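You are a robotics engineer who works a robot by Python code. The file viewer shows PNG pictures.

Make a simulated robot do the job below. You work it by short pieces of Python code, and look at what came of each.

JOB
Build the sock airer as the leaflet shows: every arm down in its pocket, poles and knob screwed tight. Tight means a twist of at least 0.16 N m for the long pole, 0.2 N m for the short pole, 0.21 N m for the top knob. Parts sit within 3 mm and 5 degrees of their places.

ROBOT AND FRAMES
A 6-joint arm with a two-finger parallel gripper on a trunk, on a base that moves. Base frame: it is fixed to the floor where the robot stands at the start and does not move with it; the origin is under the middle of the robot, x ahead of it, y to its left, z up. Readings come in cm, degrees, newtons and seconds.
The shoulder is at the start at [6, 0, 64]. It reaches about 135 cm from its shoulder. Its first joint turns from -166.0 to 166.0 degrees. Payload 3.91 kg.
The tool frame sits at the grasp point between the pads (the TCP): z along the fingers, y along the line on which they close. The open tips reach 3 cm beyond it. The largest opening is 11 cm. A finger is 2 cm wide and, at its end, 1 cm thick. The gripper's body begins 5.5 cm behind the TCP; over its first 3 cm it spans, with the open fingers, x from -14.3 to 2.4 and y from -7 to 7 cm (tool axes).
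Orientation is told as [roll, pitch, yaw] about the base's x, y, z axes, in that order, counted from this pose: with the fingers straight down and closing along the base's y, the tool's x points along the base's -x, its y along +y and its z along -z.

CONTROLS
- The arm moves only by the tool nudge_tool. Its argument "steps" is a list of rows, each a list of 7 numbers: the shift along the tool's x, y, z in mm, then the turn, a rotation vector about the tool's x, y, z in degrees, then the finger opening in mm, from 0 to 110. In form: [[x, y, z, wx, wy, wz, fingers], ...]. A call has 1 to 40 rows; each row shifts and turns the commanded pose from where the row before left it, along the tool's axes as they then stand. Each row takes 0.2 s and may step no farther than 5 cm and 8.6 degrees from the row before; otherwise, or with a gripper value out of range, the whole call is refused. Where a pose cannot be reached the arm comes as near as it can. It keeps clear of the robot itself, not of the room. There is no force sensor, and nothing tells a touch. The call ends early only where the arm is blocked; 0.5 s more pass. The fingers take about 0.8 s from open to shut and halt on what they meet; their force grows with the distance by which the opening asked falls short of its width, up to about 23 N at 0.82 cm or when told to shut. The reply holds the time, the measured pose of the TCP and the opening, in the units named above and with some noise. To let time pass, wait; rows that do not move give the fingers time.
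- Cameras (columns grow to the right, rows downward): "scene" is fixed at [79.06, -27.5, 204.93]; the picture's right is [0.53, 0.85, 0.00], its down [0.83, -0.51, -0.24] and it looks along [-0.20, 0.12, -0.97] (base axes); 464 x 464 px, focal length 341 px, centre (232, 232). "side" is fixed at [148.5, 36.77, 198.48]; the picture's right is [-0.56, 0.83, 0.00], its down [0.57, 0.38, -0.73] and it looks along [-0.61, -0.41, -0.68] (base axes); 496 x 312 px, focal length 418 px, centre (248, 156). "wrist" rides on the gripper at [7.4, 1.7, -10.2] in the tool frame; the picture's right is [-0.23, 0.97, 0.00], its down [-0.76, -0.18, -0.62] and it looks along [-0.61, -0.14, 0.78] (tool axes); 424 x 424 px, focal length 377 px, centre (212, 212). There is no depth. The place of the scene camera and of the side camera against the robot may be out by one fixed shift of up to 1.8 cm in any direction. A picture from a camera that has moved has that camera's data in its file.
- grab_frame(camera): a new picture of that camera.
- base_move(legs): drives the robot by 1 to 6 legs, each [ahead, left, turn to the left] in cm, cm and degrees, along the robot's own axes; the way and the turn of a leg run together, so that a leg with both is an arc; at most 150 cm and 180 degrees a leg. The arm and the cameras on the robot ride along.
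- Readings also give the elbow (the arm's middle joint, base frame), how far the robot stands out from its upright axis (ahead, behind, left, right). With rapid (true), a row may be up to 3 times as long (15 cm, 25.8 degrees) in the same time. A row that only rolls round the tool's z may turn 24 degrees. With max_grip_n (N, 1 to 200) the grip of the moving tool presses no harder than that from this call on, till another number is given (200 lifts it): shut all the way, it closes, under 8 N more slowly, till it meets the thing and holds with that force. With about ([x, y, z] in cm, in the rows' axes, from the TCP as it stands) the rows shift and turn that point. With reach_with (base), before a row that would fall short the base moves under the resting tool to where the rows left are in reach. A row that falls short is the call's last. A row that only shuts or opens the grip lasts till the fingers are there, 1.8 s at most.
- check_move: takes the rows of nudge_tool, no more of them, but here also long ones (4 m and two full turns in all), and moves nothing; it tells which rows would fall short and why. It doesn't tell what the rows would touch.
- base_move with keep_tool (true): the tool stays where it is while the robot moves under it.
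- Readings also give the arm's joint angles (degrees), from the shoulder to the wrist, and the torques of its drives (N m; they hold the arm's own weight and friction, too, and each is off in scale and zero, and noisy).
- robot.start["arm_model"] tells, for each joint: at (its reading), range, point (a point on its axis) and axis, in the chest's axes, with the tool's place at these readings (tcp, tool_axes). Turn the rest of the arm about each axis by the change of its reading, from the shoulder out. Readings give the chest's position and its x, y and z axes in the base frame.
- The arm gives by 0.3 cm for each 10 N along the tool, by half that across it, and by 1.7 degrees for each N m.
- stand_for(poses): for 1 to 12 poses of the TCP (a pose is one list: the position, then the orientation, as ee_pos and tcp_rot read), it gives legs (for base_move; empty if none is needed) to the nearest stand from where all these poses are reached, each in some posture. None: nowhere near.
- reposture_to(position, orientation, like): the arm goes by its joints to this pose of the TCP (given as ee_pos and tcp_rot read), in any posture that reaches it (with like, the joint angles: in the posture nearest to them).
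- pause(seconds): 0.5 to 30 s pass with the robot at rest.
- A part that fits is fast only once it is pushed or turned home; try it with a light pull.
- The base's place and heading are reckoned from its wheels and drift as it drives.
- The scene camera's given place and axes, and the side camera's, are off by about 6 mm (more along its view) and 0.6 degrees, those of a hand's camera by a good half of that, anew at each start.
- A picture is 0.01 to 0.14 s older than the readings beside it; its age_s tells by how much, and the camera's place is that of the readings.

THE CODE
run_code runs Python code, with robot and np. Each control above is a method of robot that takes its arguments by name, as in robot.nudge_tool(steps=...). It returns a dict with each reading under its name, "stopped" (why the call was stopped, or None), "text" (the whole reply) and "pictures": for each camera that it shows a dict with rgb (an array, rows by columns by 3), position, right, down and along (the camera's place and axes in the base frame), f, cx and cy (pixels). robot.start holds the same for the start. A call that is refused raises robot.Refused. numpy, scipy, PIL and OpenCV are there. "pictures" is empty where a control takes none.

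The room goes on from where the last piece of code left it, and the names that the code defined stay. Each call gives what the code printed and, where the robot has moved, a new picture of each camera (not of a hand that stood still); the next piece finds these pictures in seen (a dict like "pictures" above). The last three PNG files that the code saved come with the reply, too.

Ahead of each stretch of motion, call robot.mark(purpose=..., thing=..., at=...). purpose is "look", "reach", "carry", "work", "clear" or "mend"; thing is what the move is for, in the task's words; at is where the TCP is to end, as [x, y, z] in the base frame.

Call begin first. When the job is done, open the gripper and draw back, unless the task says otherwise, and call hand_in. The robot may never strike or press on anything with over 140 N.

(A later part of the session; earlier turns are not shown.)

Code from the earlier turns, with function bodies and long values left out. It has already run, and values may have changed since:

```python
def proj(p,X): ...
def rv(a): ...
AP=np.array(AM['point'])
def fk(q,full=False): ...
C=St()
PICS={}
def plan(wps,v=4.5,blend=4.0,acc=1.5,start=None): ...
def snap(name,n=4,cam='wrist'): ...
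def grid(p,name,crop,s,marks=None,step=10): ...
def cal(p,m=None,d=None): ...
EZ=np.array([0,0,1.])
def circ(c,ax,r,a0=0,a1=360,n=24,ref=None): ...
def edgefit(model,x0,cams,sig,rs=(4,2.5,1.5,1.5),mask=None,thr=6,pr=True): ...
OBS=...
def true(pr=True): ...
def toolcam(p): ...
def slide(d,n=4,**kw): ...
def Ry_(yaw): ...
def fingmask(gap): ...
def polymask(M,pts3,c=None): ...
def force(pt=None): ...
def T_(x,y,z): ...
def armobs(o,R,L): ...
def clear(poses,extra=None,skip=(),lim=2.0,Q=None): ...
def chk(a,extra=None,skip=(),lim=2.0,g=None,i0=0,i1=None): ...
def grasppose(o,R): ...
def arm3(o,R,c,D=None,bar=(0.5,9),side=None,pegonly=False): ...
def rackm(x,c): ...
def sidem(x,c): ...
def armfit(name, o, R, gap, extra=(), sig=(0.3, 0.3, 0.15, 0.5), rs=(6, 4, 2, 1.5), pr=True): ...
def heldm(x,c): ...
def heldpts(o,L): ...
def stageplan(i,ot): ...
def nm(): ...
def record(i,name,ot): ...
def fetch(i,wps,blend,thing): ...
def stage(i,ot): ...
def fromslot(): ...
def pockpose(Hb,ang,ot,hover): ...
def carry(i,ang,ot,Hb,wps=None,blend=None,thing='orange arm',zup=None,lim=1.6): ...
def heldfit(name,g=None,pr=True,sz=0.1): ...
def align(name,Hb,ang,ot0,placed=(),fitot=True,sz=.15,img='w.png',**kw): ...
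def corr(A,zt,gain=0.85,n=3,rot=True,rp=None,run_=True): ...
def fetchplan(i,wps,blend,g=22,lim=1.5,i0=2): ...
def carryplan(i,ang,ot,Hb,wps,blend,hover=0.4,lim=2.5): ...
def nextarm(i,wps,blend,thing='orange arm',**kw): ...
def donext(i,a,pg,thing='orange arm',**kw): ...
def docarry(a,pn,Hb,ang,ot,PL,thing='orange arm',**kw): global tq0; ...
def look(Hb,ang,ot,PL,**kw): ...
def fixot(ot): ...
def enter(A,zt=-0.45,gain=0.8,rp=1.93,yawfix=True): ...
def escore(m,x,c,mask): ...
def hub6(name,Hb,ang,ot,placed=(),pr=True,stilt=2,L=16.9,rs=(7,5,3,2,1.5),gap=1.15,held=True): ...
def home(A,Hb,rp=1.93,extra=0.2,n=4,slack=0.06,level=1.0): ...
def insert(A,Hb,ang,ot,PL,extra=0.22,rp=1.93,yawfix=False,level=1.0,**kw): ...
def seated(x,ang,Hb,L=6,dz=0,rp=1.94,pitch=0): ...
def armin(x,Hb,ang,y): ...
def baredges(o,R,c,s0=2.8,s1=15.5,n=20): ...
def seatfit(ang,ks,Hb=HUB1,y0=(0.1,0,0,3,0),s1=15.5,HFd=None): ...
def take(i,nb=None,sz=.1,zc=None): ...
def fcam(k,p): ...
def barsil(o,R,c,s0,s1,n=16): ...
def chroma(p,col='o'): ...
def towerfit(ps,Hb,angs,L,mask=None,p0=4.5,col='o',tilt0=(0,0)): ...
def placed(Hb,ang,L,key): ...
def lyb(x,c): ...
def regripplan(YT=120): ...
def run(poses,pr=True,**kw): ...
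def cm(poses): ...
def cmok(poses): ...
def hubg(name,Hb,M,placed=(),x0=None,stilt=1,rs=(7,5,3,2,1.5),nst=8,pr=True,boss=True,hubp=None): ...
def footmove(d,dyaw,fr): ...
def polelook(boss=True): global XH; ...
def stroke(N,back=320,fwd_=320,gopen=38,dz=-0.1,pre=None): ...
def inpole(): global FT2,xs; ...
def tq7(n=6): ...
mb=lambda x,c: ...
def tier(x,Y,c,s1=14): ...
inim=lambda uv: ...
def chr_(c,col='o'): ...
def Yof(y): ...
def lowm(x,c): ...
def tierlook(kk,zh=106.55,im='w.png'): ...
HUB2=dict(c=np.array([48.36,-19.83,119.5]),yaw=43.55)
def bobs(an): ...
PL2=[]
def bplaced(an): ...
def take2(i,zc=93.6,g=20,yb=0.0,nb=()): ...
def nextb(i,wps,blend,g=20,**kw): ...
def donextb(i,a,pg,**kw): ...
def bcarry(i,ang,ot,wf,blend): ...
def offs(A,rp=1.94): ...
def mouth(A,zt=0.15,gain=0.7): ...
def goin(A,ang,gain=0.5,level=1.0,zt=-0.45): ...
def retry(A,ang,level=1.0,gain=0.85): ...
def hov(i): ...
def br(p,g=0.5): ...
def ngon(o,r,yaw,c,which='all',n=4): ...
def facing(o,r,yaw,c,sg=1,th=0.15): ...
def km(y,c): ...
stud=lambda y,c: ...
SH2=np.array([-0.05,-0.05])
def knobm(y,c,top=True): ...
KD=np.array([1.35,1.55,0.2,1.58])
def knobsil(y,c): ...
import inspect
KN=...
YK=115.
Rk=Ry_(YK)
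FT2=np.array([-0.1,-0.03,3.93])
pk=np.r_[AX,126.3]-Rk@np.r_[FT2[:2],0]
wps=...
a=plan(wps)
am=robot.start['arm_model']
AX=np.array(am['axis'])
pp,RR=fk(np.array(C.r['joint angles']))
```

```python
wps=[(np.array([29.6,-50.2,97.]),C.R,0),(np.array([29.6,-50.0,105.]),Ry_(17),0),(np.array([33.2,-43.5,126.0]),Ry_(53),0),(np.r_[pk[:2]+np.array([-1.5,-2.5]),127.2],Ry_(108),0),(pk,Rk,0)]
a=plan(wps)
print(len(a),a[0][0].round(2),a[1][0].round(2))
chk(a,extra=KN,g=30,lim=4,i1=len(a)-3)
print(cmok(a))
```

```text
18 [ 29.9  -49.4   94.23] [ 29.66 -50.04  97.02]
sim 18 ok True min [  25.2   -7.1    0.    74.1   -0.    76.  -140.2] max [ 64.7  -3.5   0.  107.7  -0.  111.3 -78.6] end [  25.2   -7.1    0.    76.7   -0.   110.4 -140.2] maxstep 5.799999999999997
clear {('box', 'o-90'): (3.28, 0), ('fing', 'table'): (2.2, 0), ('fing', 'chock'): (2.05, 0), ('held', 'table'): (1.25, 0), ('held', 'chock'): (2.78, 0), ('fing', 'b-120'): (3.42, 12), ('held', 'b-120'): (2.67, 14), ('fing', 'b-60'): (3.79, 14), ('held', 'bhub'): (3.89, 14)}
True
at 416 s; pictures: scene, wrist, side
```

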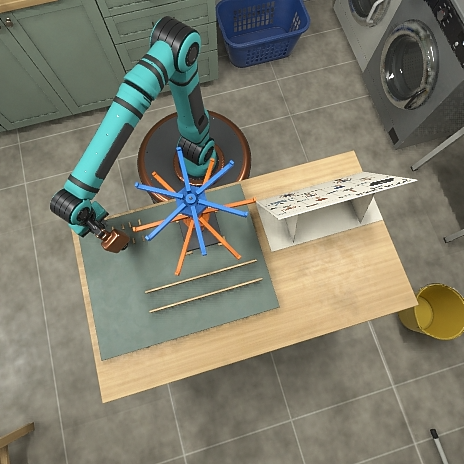

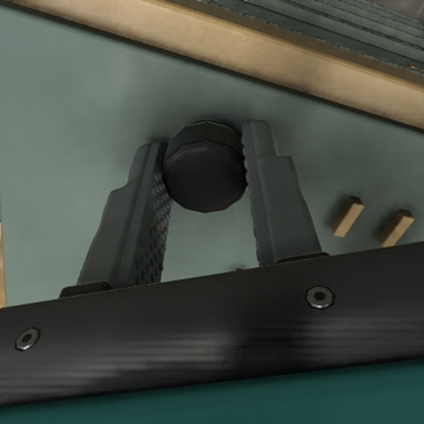

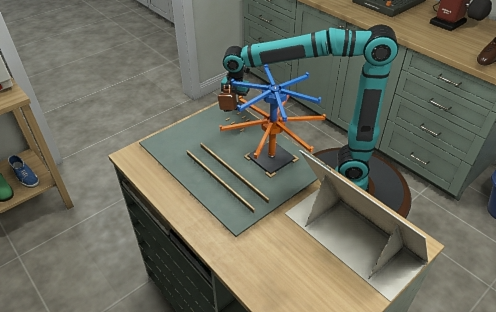

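```python
robot.mark(purpose='carry',thing='top knob',at=[48.4,-19.9,126.3])
run(a)
true()
k=nm();snap(k); print(k)
im=PICS[k]['rgb']
from PIL import Image
Image.fromarray(np.clip(im,0,255).astype(np.uint8)[40:280,90:330]).resize((960,960),Image.BICUBIC).save('w.png')
```

```text
t 420.5 stop None pos [48.41, -19.75, 126.66] err [0.04 0.17 0.36] [-0.27 -0.13  0.1 ] gap 3.02 q [25.0, -7.5, 0.0, 76.5, -0.2, 110.7, -140.2] tq [-0.38, -15.84, -1.17, -16.49, 0.04, 0.16, 0.01]
true [ 48.23 -19.81 126.69] true-cmd [-0.14  0.11  0.39] [-0.32 -0.07 -0.04]
w173
at 421 s; pictures: scene, wrist, side, w.png
```

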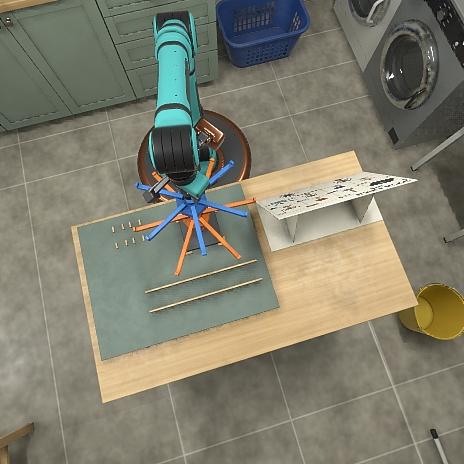

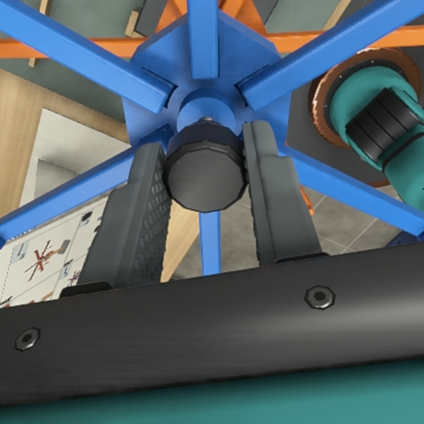

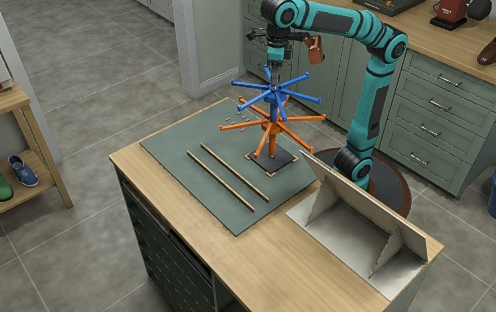

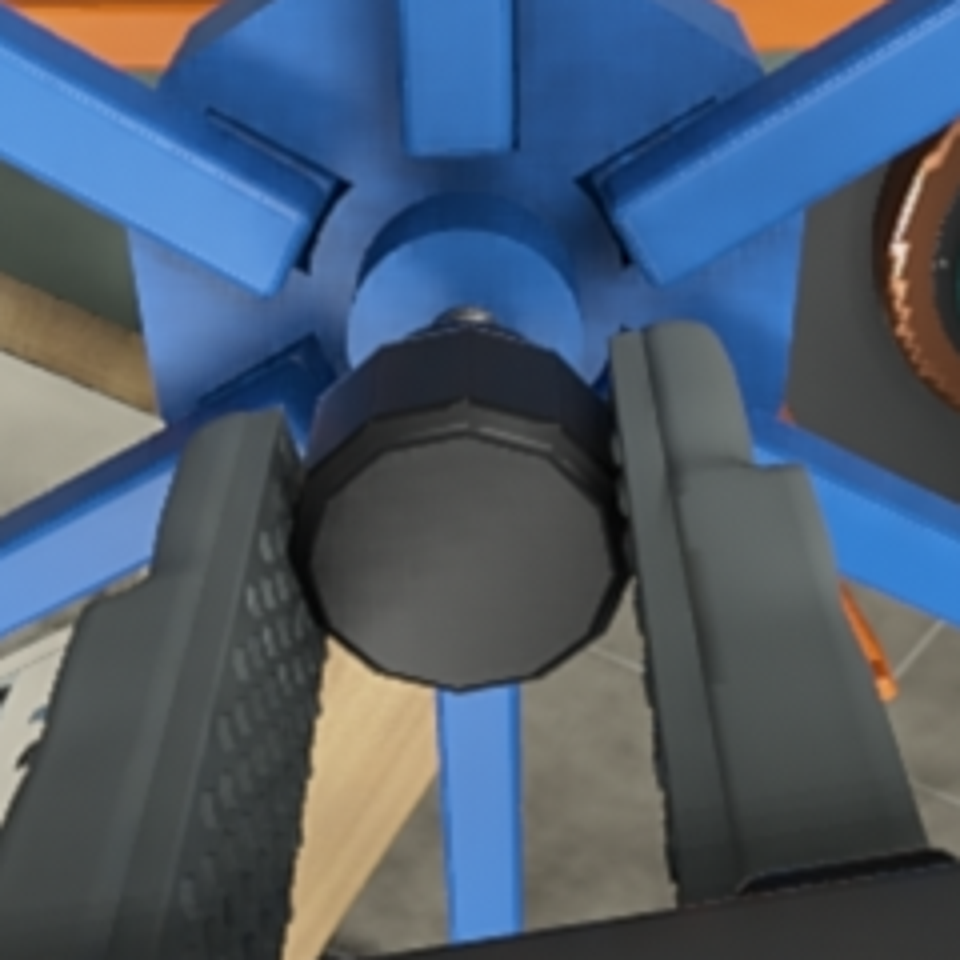

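```python
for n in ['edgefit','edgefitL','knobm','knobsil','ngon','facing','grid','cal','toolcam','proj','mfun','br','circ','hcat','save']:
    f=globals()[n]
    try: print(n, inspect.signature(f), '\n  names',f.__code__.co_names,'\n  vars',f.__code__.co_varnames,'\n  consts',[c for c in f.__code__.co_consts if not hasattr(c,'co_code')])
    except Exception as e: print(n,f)
print(KD)
def knobmask(c=None):
    P=np.array([[r*np.cos(a_)-0.1,r*np.sin(a_)-0.03,z] for r,z in ((1.72,1.15),(1.72,2.85),(1.15,4.0)) for a_ in np.arange(24)*np.pi/12])
    return polymask(fingmask(3.0),P)
MK=knobmask()
x,m,c=hubg(k,HUB2,MK,PL2,stilt=1)
print(x)
```

```text
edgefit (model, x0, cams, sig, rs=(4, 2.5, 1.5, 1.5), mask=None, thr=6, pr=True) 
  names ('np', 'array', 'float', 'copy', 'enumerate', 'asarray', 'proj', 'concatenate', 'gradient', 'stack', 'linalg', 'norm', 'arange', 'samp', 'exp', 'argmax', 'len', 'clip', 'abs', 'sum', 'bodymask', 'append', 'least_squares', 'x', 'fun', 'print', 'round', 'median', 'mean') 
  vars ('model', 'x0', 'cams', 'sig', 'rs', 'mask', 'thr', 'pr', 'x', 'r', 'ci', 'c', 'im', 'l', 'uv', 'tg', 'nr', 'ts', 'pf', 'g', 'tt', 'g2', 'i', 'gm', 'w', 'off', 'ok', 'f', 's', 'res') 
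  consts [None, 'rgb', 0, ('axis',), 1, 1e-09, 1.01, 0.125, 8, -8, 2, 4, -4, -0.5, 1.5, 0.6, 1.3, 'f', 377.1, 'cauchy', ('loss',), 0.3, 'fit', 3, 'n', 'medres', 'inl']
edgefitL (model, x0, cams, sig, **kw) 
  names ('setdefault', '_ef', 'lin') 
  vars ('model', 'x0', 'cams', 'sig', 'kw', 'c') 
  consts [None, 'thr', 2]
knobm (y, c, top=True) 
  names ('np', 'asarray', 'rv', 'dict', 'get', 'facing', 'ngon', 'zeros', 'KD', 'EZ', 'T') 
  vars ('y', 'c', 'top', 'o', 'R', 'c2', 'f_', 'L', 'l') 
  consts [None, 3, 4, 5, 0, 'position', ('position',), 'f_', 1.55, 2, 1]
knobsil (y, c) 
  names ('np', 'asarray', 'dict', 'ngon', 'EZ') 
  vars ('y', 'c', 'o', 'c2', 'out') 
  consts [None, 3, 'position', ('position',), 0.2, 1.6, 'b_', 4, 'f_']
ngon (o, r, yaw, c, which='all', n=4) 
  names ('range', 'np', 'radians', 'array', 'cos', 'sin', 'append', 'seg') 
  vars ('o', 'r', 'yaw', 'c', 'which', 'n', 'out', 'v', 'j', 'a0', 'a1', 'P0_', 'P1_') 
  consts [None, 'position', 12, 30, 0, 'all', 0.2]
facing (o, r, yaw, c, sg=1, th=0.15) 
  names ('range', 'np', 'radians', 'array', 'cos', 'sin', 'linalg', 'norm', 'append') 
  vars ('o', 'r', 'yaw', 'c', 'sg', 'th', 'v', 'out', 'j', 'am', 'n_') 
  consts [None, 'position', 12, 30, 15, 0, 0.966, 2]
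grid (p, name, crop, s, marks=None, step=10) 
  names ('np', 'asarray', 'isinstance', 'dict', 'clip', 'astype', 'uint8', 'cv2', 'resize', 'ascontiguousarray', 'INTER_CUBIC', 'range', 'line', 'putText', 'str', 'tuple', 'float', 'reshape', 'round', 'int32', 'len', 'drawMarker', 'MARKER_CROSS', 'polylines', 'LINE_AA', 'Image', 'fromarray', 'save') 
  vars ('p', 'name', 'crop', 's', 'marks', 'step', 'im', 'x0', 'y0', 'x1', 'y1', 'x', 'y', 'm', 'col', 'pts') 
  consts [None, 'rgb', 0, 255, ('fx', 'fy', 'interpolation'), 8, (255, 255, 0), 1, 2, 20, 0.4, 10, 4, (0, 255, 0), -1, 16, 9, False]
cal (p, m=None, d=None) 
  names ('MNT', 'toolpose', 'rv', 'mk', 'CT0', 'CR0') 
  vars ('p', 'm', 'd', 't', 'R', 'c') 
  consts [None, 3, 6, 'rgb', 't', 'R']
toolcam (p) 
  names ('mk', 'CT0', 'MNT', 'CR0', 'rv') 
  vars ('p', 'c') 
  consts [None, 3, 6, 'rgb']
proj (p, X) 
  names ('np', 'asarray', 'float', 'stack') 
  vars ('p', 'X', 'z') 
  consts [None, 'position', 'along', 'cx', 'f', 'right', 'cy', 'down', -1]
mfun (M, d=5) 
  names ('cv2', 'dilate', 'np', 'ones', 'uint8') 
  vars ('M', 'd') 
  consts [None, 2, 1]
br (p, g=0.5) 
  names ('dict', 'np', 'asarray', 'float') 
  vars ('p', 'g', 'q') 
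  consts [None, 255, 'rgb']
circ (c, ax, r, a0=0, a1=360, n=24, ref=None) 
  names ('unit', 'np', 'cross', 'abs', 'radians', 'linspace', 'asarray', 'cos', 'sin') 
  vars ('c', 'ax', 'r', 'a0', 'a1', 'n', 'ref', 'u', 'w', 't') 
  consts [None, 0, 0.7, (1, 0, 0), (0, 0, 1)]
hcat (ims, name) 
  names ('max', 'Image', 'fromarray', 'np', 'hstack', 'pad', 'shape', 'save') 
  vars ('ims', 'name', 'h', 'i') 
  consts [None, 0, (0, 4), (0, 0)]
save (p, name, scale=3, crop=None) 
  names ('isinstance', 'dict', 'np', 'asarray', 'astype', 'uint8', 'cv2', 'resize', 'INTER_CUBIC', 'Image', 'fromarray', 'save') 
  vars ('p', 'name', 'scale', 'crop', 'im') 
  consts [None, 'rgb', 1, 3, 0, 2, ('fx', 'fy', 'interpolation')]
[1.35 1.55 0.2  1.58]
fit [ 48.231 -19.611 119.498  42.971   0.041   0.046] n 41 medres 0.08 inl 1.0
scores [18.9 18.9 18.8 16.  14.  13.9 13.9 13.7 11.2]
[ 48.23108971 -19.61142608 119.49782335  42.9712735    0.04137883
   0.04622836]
at 421 s; pictures: none, as the robot has not moved
```

```python
tc=toolcam(PICS[k])
def kring(y,r,dz,js,n=4):
    Rm=rv(np.array([y[4],y[5],0.]))
    out=[]
    for j in js:
        a0,a1=np.radians(y[3]+30*j),np.radians(y[3]+30*j+30)
        P0=np.array([r*np.cos(a0),r*np.sin(a0),dz]);P1=np.array([r*np.cos(a1),r*np.sin(a1),dz])
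        t=np.linspace(.2,.8,n)[:,None]
        out.append((P0*(1-t)+P1*t)@Rm.T+np.array(y[:3]))
    return out
def kmod(y,c=None):
    return kring(y,y[6],0,range(12))+kring(y,y[7],y[8],[-2,-1,0,1,2])+kring(y,y[7],y[9],[-2,-1,0,1])+kring(y,y[7],y[8],[4,5,6,7,8])
y0=np.array([-0.14,-0.03,1.26,15,0,0,1.35,1.58,0.2,1.55])
def kmod(y,c=None):
    return kring(y,y[6],0,range(12))+kring(y,y[7],y[8],[-2,-1,0,1])+kring(y,y[7],y[9],[-2,-1,0,1])+kring(y,y[7],y[8],[4,5,6,7])
grid(br(tc,0.6),'w.png',(150,100,260,225),8,marks=[proj(tc,l) for l in kmod(y0)],step=1000)
```

```text
at 421 s; pictures: w.png
```

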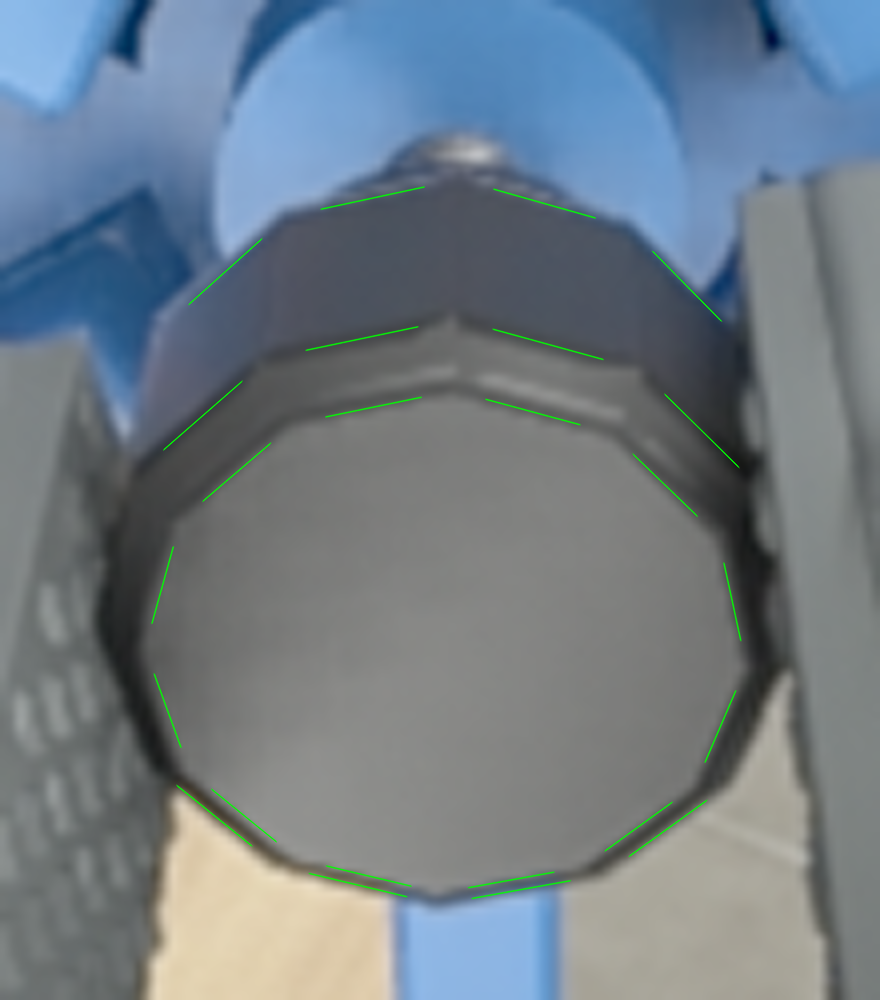

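```python
yk=edgefit(kmod,y0,[br(tc,0.6)],[.2,.2,.2,3,2,2,.1,.001,.05,.1],rs=(2,1.5,1.2),thr=2)
print(yk)
Rm=rv(np.array([yk[4],yk[5],0.]))
def neck(y,r,dz): 
    return circ(np.array(y[:3])+Rm@np.array([0,0,dz]),Rm[:,2],r,n=60)
mk_=[proj(tc,l) for l in kmod(yk)]+[proj(tc,neck(yk,1.0,2.7))]
ft=c['t']+c['R']@FT2
print('foot',ft,'stud',x[:2]+SH2,'over boss',ft[2]-x[2]-1.2)
st=np.r_[x[:2]+SH2,x[2]+1.2]
mk2=[proj(c,circ(st,EZ,0.4,n=30)),proj(c,circ(np.r_[x[:2],x[2]+1.2],EZ,1.25,n=60))]
grid(br(tc,0.6),'w.png',(165,80,245,160),12,marks=mk_+mk2,step=1000)
grid(br(tc,0.6),'w2.png',(165,80,245,160),12,step=1000)
```

```text
fit [-0.209 -0.058  1.285 14.897 -0.129 -0.228  1.388  1.58   0.244  1.763] n 87 medres 0.11 inl 0.86
[-0.2090145  -0.05815143  1.28503275 14.8970216  -0.12939592 -0.22771377
  1.38750814  1.57997879  0.24393236  1.7630916 ]
foot [ 48.21886886 -19.73121233 122.75612417] stud [ 48.18108971 -19.66142608] over boss 2.058300819290184
at 421 s; pictures: w.png, w2.png
```

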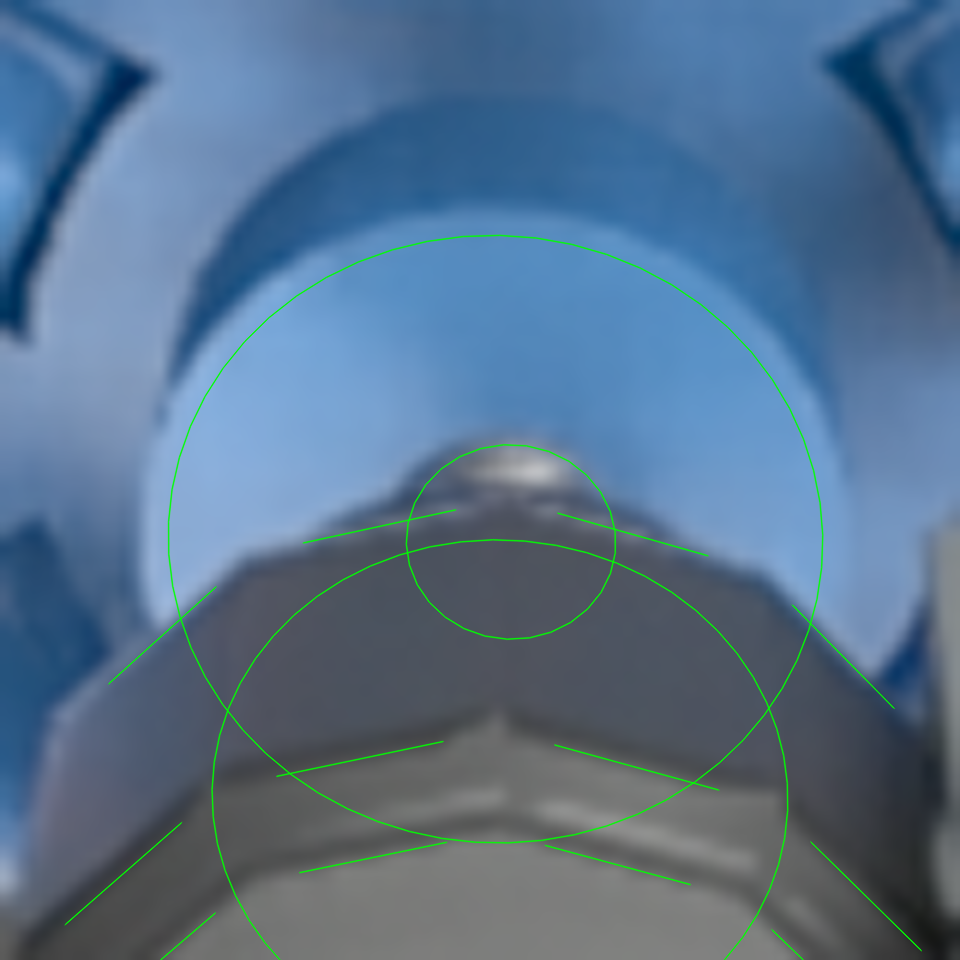

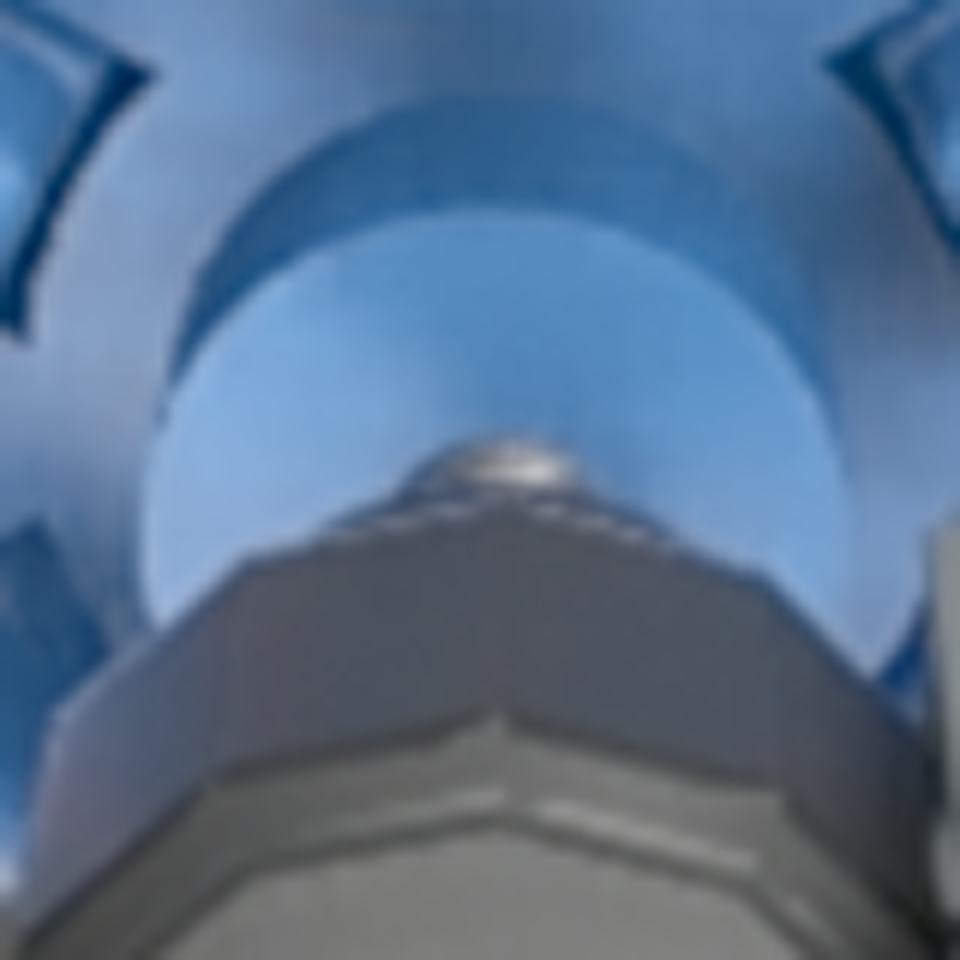

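```python
FT2=np.array([-0.15,-0.04,3.98]); SH2=np.array([-0.02,-0.02])
def knoblook(pic=True):
    global XH2
    true()
    k=nm();snap(k);c=cal(PICS[k])
    x,m,c=hubg(k,HUB2,MK,PL2,stilt=1,nst=4,pr=False)
    XH2=x
    ft=c['t']+c['R']@FT2
    e=np.r_[x[:2]+SH2,x[2]+1.2]-ft
    print(k,'hub',x.round(2),'stud-foot',e[:2].round(3),'foot over boss',round(-e[2],2),'F',np.round(force(),1),'er',C.er.round(2))
    if pic: grid(br(PICS[k],0.7),'w.png',(150,60,260,170),8,step=1000)
    return e
tq0=np.array(C.r['joint torques'])
slide([0,0.02,-0.85],n=3)
tq0=np.array(C.r['joint torques'])
e=knoblook()
```

```text
t 421.7 stop None pos [48.31, -19.85, 125.85] err [-0.06  0.05  0.4 ] [-0.18  0.14  0.1 ] gap 3.02 q [25.1, -7.7, 0.0, 77.7, -0.1, 109.9, -140.2] tq [-0.34, -16.21, -1.67, -16.45, -0.02, 0.08, 0.04]
true [ 48.33 -19.96 125.7 ] true-cmd [-0.03 -0.06  0.25] [-0.19 -0.01 -0.08]
w174 hub [ 48.24 -19.65 119.34  43.01   0.03   0.1 ] stud-foot [-0.088  0.152] foot over boss 1.19 F [0. 0. 0.] er [-0.19 -0.01 -0.08]
at 422 s; pictures: scene, wrist, side, w.png
```

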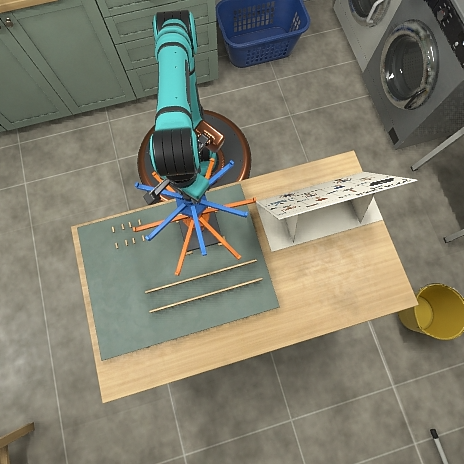

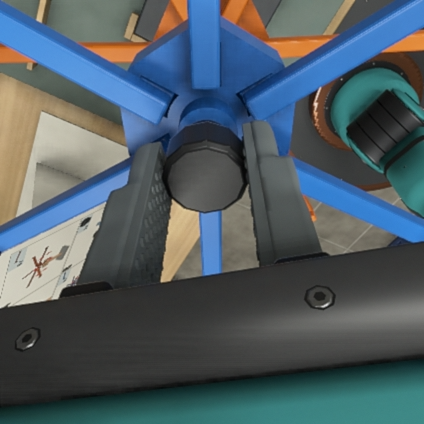

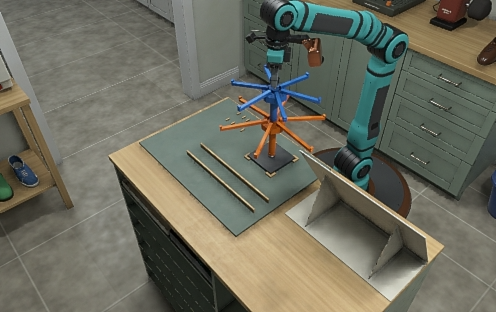

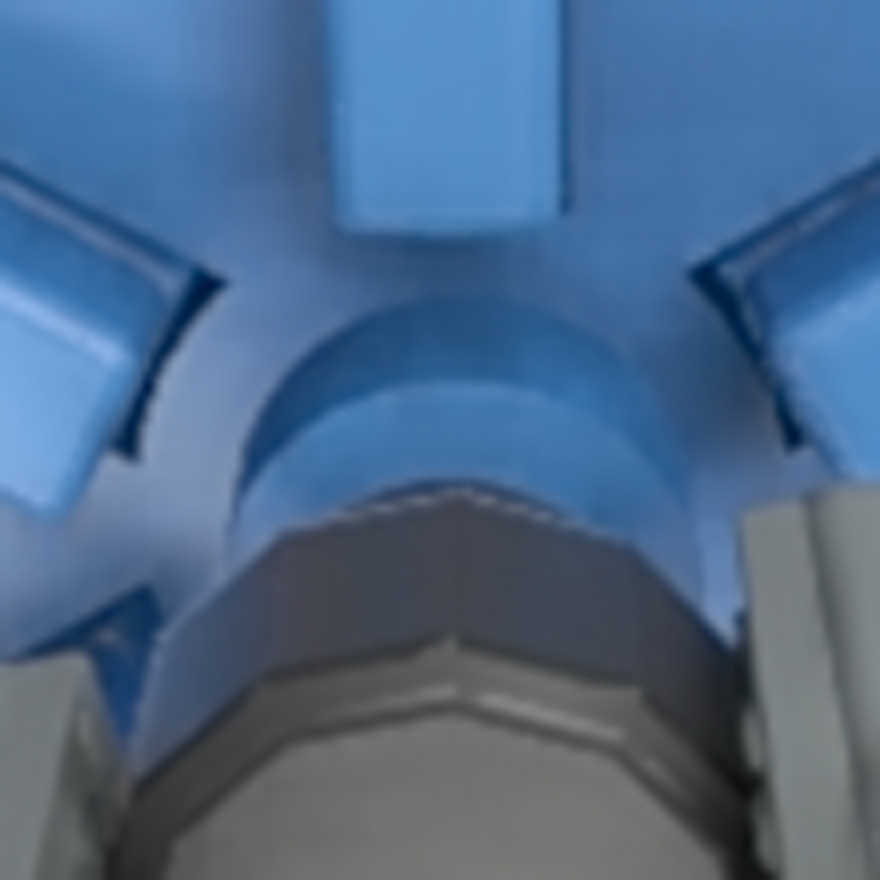

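```python
slide([-0.05,0.095,-0.15],n=2)
tq0=np.array(C.r['joint torques'])
e=knoblook()
```

```text
t 422.2 stop None pos [48.28, -19.72, 125.74] err [-0.04  0.09  0.44] [-0.18  0.14  0.1 ] gap 3.02 q [25.1, -7.8, 0.0, 77.9, -0.1, 109.8, -140.2] tq [0.02, -16.57, -0.99, -16.54, -0.02, 0.2, 0.11]
true [ 48.25 -19.96 125.61] true-cmd [-0.07 -0.15  0.31] [-0.36  0.02 -0.06]
w175 hub [ 48.15 -19.7  119.36  43.08   0.07   0.09] stud-foot [-0.088  0.116] foot over boss 1.07 F [0. 0. 0.] er [-0.36  0.02 -0.06]
at 422 s; pictures: scene, wrist, side, w.png
```

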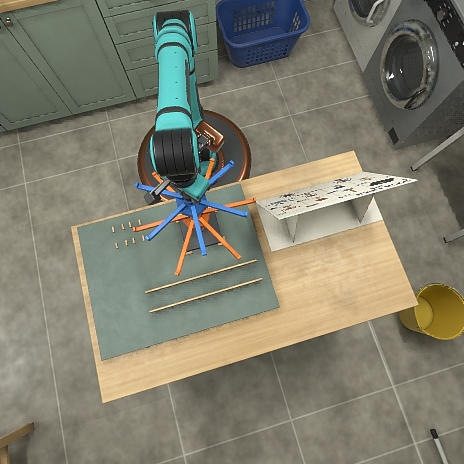

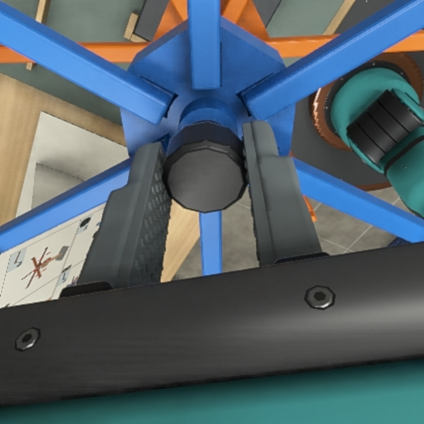

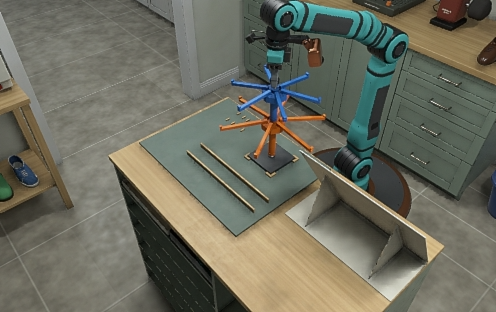

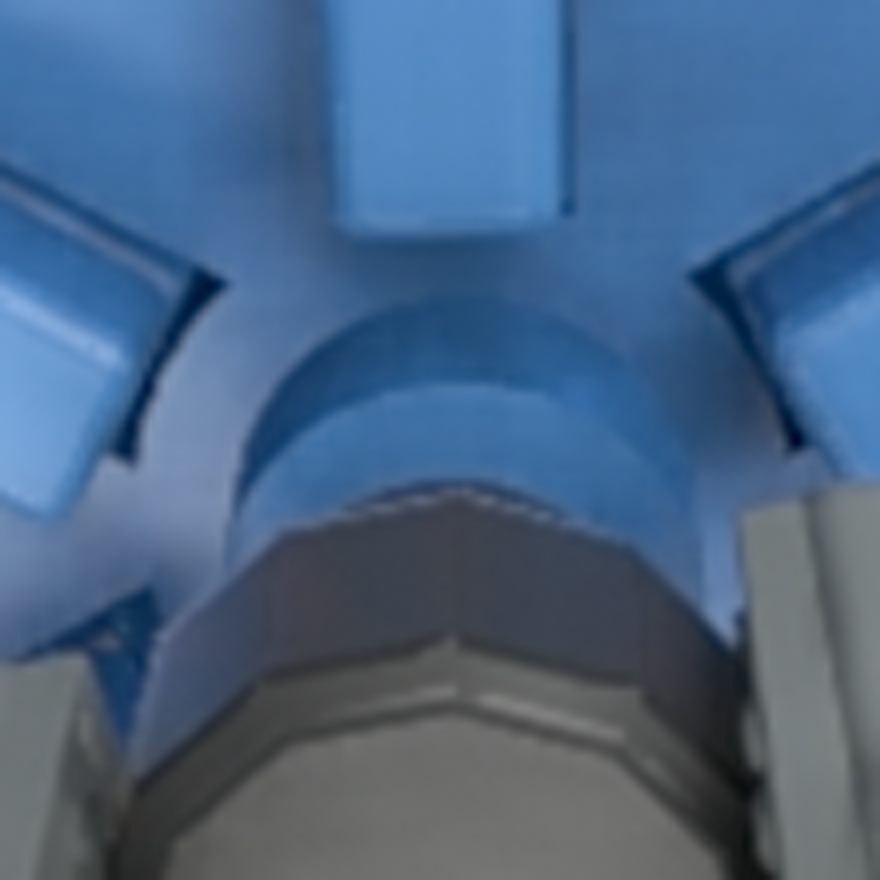

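```python
slide([-0.07,0.11,-0.05],n=2)
tq0=np.array(C.r['joint torques'])
e=knoblook()
```

```text
t 422.8 stop None pos [48.21, -19.72, 125.63] err [-0.04 -0.02  0.38] [-0.18  0.14  0.1 ] gap 3.02 q [25.1, -8.0, 0.0, 78.3, -0.1, 109.6, -140.2] tq [0.56, -16.17, -1.88, -16.18, 0.05, 0.13, 0.14]
true [ 48.17 -19.77 125.54] true-cmd [-0.07 -0.07  0.29] [-0.16  0.08  0.02]
w176 hub [ 48.24 -19.61 119.48  43.3    0.38   0.44] stud-foot [ 0.083 -0.003] foot over boss 0.88 F [0. 0. 0.] er [-0.16  0.08  0.02]
at 423 s; pictures: scene, wrist, side, w.png
```

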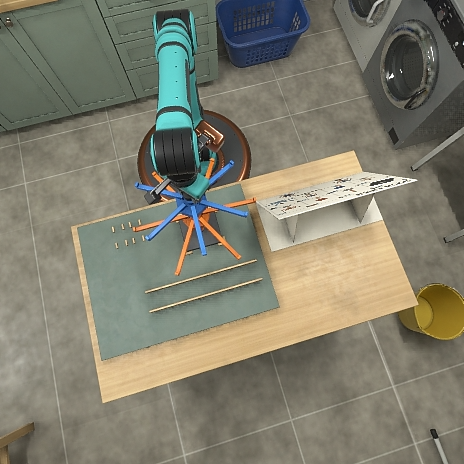

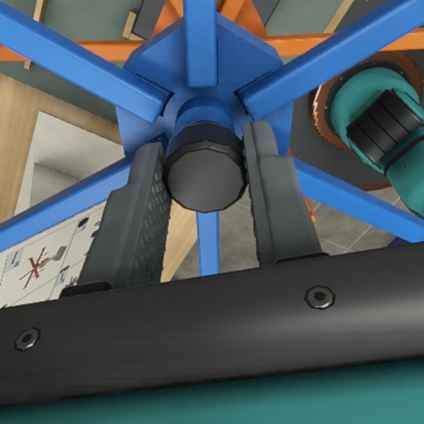

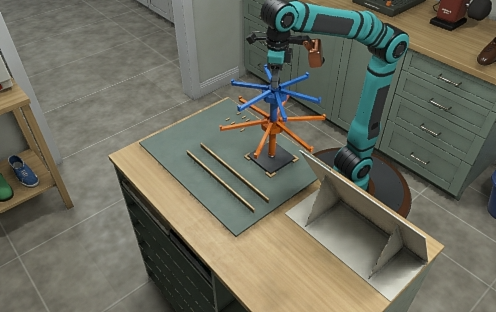

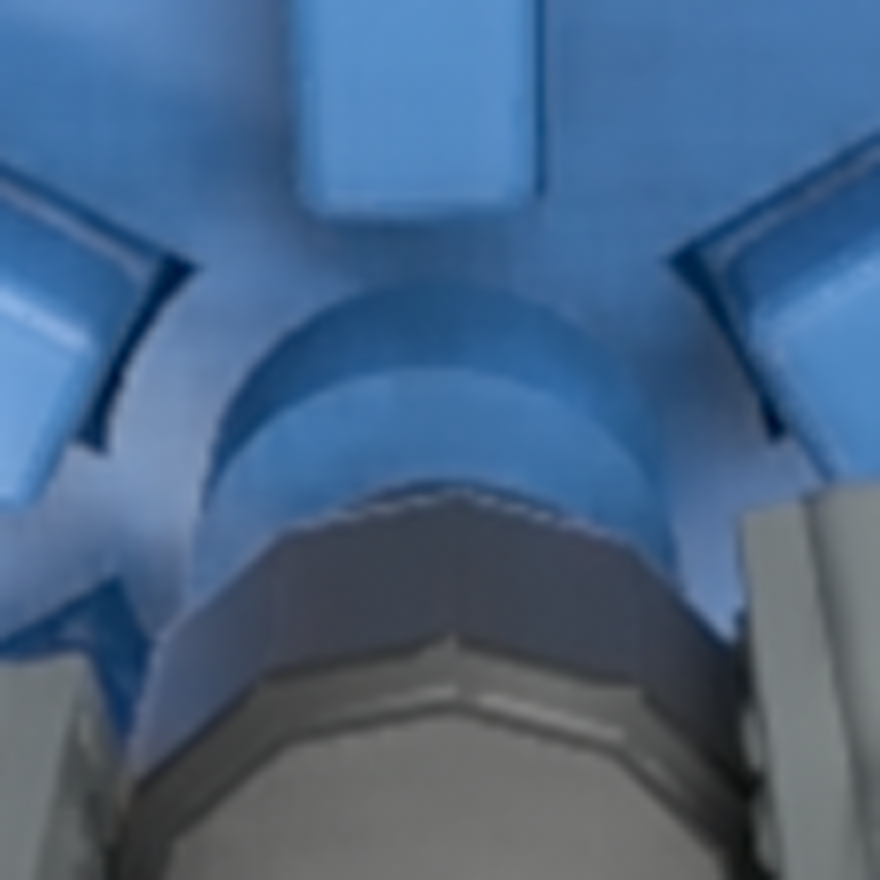

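```python
slide([0.05,0.0,-0.3],n=3)
e=knoblook()
```

```text
t 423.8 stop None pos [48.21, -19.7, 125.1] err [-0.09 -0.    0.15] [-0.13  0.27  0.1 ] gap 3.02 q [24.9, -8.1, 0.0, 78.7, -0.1, 109.3, -140.0] tq [-0.58, -16.07, -1.51, -16.31, 0.31, -0.08, 0.11]
true [ 48.26 -19.69 125.13] true-cmd [-0.04  0.    0.18] [-0.16  0.05 -0.03]
w177 hub [ 48.24 -19.58 119.39  43.09   0.21   0.2 ] stud-foot [-0.003 -0.047] foot over boss 0.56 F [-1.3 -0.8 -0.4] er [-0.16  0.05 -0.03]
at 424 s; pictures: scene, wrist, side, w.png
```

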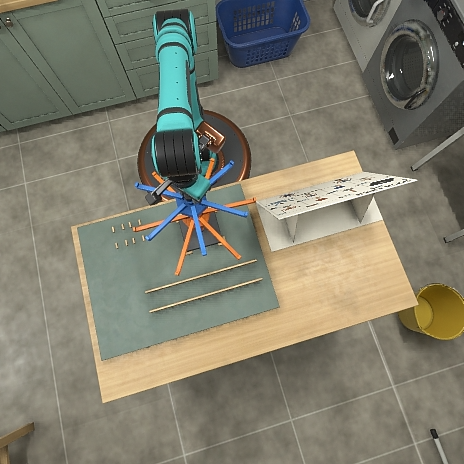

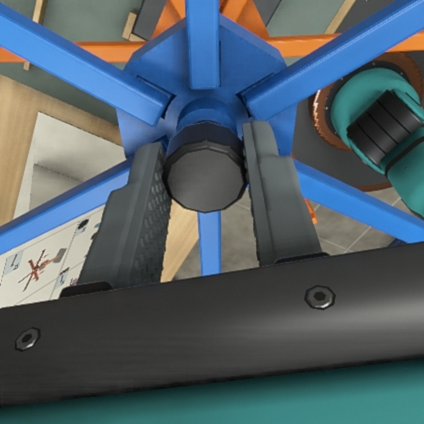

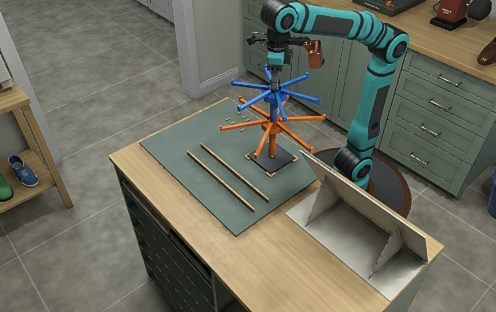

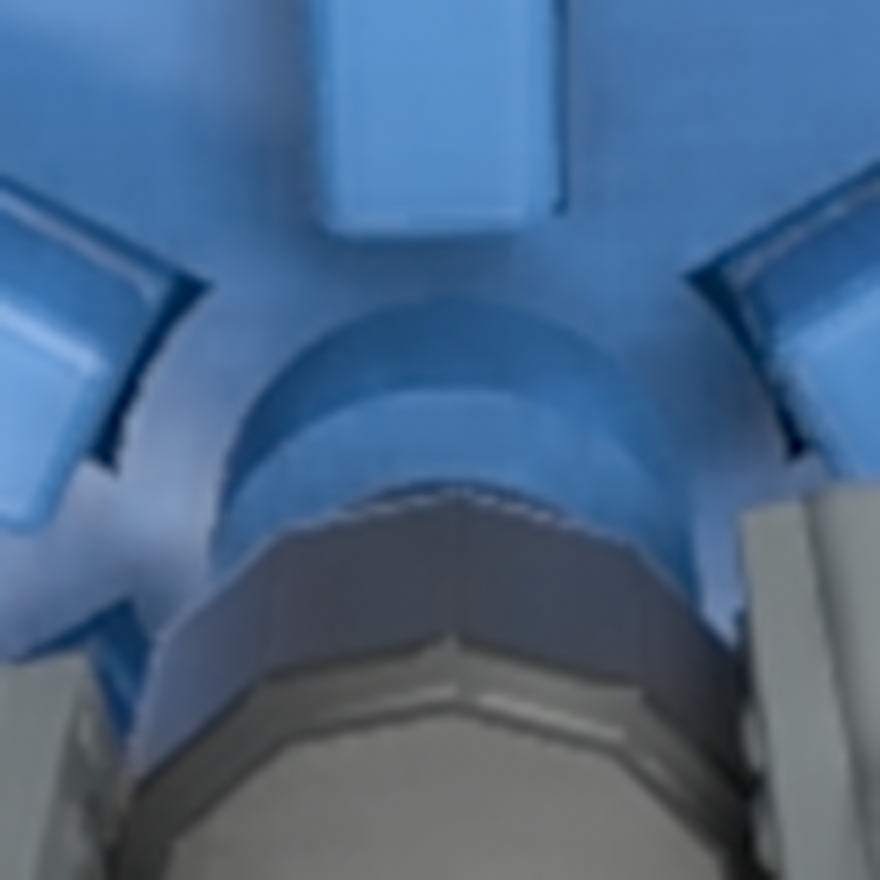

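```python
robot.mark(purpose='work',thing='top knob',at=[48.3,-19.7,124.6])
slide([0.0,0.0,-0.3],n=3)
e=knoblook()
```

```text
t 424.6 stop None pos [48.2, -19.7, 125.1] err [-0.1  -0.    0.45] [-0.18  0.14  0.1 ] gap 3.03 q [25.0, -8.1, 0.0, 78.8, -0.1, 109.2, -140.1] tq [-0.26, -13.47, -0.82, -14.02, 0.23, -0.03, 0.11]
true [ 48.25 -19.7  125.13] true-cmd [-0.04  0.    0.48] [-0.18  0.02 -0.04]
w178 hub [ 48.27 -19.57 119.45  43.04  -0.09   0.06] stud-foot [ 0.025 -0.033] foot over boss 0.5 F [-1.1 -0.5  4.4] er [-0.18  0.02 -0.04]
at 425 s; pictures: scene, wrist, side, w.png
```

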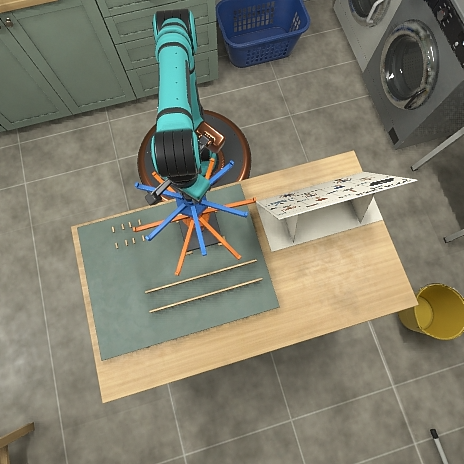

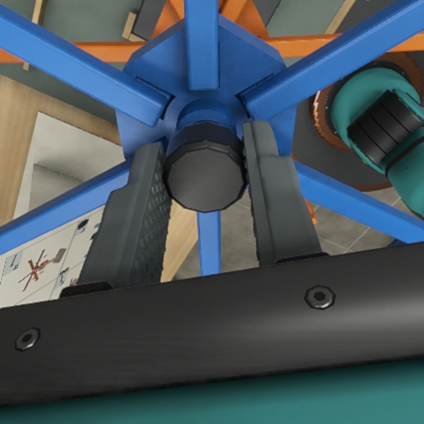

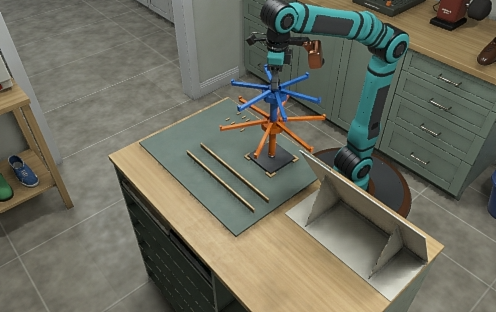

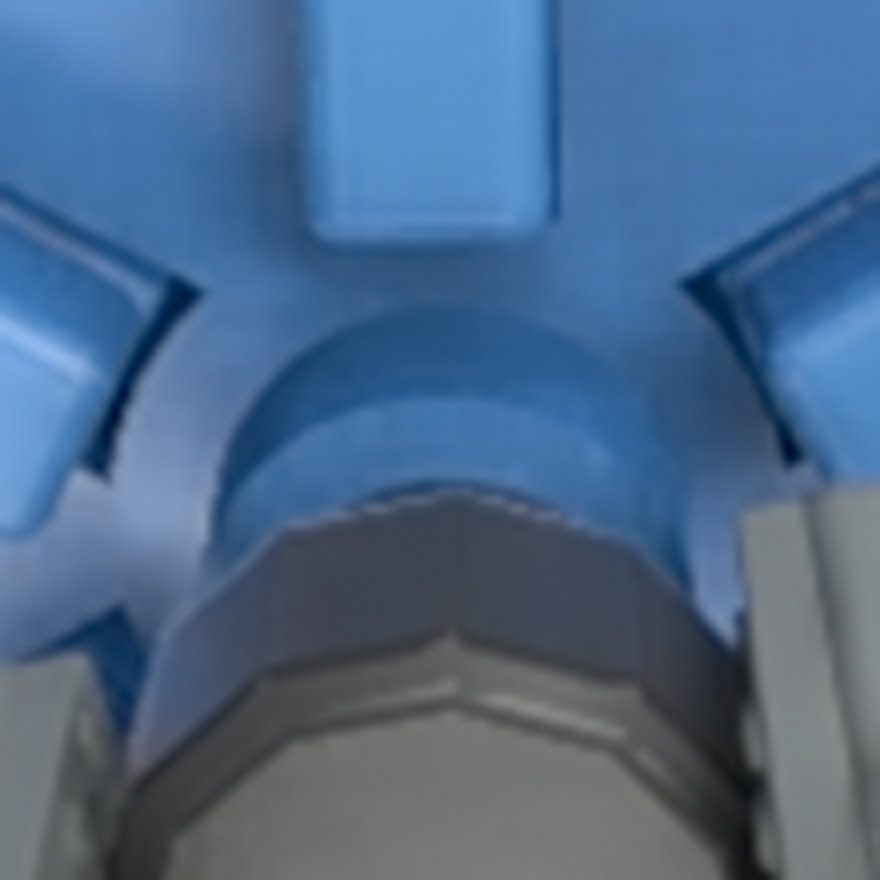

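```python
def turnabout(deg,dz,ft,step=8.4,dz0=0):
    P=C.p+C.R@ft; n=int(np.ceil(abs(deg)/step)); out=[]
    for i in range(1,n+1):
        R=C.R@rv(np.array([0,0,deg*i/n]))
        out.append((P+np.array([0,0,dz*i/n+dz0*min(1,i/2)])-R@ft,R,C.g))
    return out
a=turnabout(280,-0.09,FT2,dz0=-0.07)
print(len(a),a[-1][0],a[-1][1].round(2))
if cmok(a):
    run(a)
    e=knoblook()
```

```text
34 [ 48.4231738 -19.5452726 124.49     ] [[ 0.97  0.26  0.  ]
 [ 0.26 -0.97  0.  ]
 [ 0.    0.   -1.  ]]
t 432.1 stop None pos [48.34, -19.52, 125.04] err [-0.08  0.03  0.55] [-0.26 -0.17  0.3 ] gap 3.03 q [24.7, -8.2, 0.0, 79.0, -0.3, 108.9, 140.0] tq [-1.49, -12.17, -1.34, -14.22, 1.2, -0.05, 0.05]
true [ 48.26 -19.59 124.91] true-cmd [-0.16 -0.04  0.42] [-0.29 -0.24  0.03]
w179 hub [ 48.2  -19.56 119.33  43.19  -0.27  -0.11] stud-foot [0.063 0.026] foot over boss 0.4 F [-3.1 -4.   4.6] er [-0.29 -0.24  0.03]
at 432 s; pictures: scene, wrist, side, w.png
```

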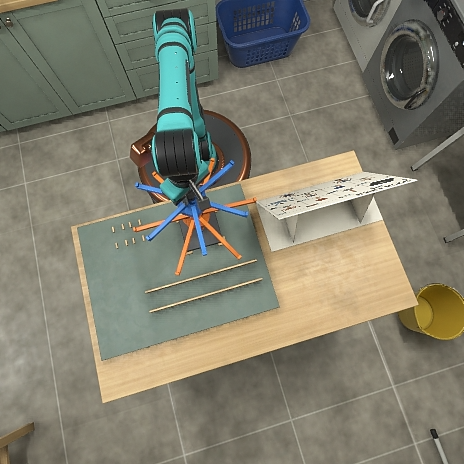

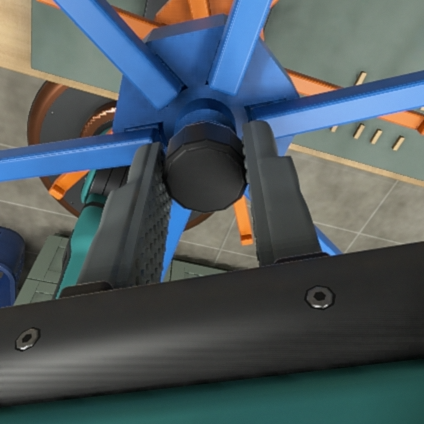

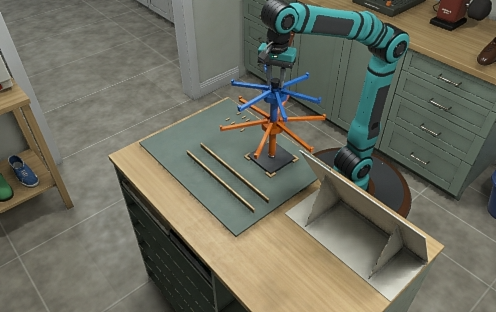

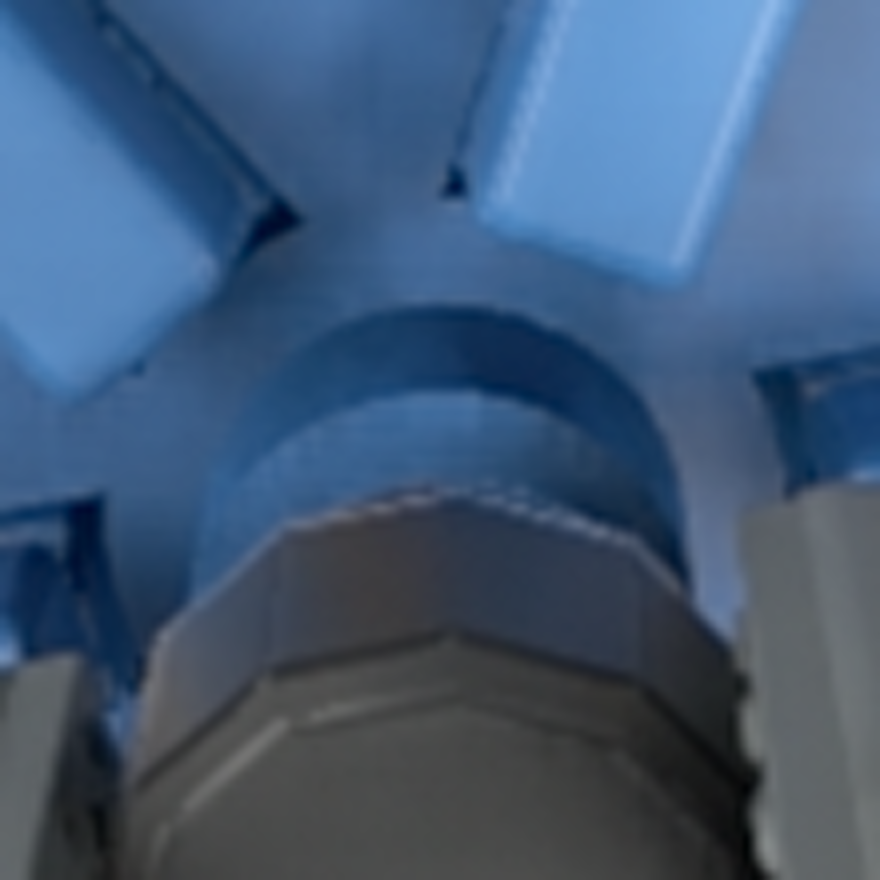

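```python
FT2=np.array([-0.09,-0.04,3.98])
slide([-0.06,-0.06,0.6],n=3)
e=knoblook()
```

```text
t 433.3 stop None pos [48.44, -19.62, 125.08] err [ 0.08 -0.01 -0.01] [-0.29 -0.08  0.3 ] gap 3.03 q [24.7, -8.1, 0.0, 78.8, -0.3, 109.1, 140.1] tq [-0.93, -18.86, -1.47, -21.98, 0.74, -0.17, 0.09]
true [ 48.45 -19.51 125.06] true-cmd [ 0.09  0.09 -0.03] [-0.29 -0.07  0.11]
w180 hub [ 48.37 -19.48 119.47  43.24  -0.43   0.14] stud-foot [-0.005  0.013] foot over boss 0.41 F [ -2.6  -2.3 -10.6] er [-0.29 -0.07  0.11]
at 433 s; pictures: scene, wrist, side, w.png
```

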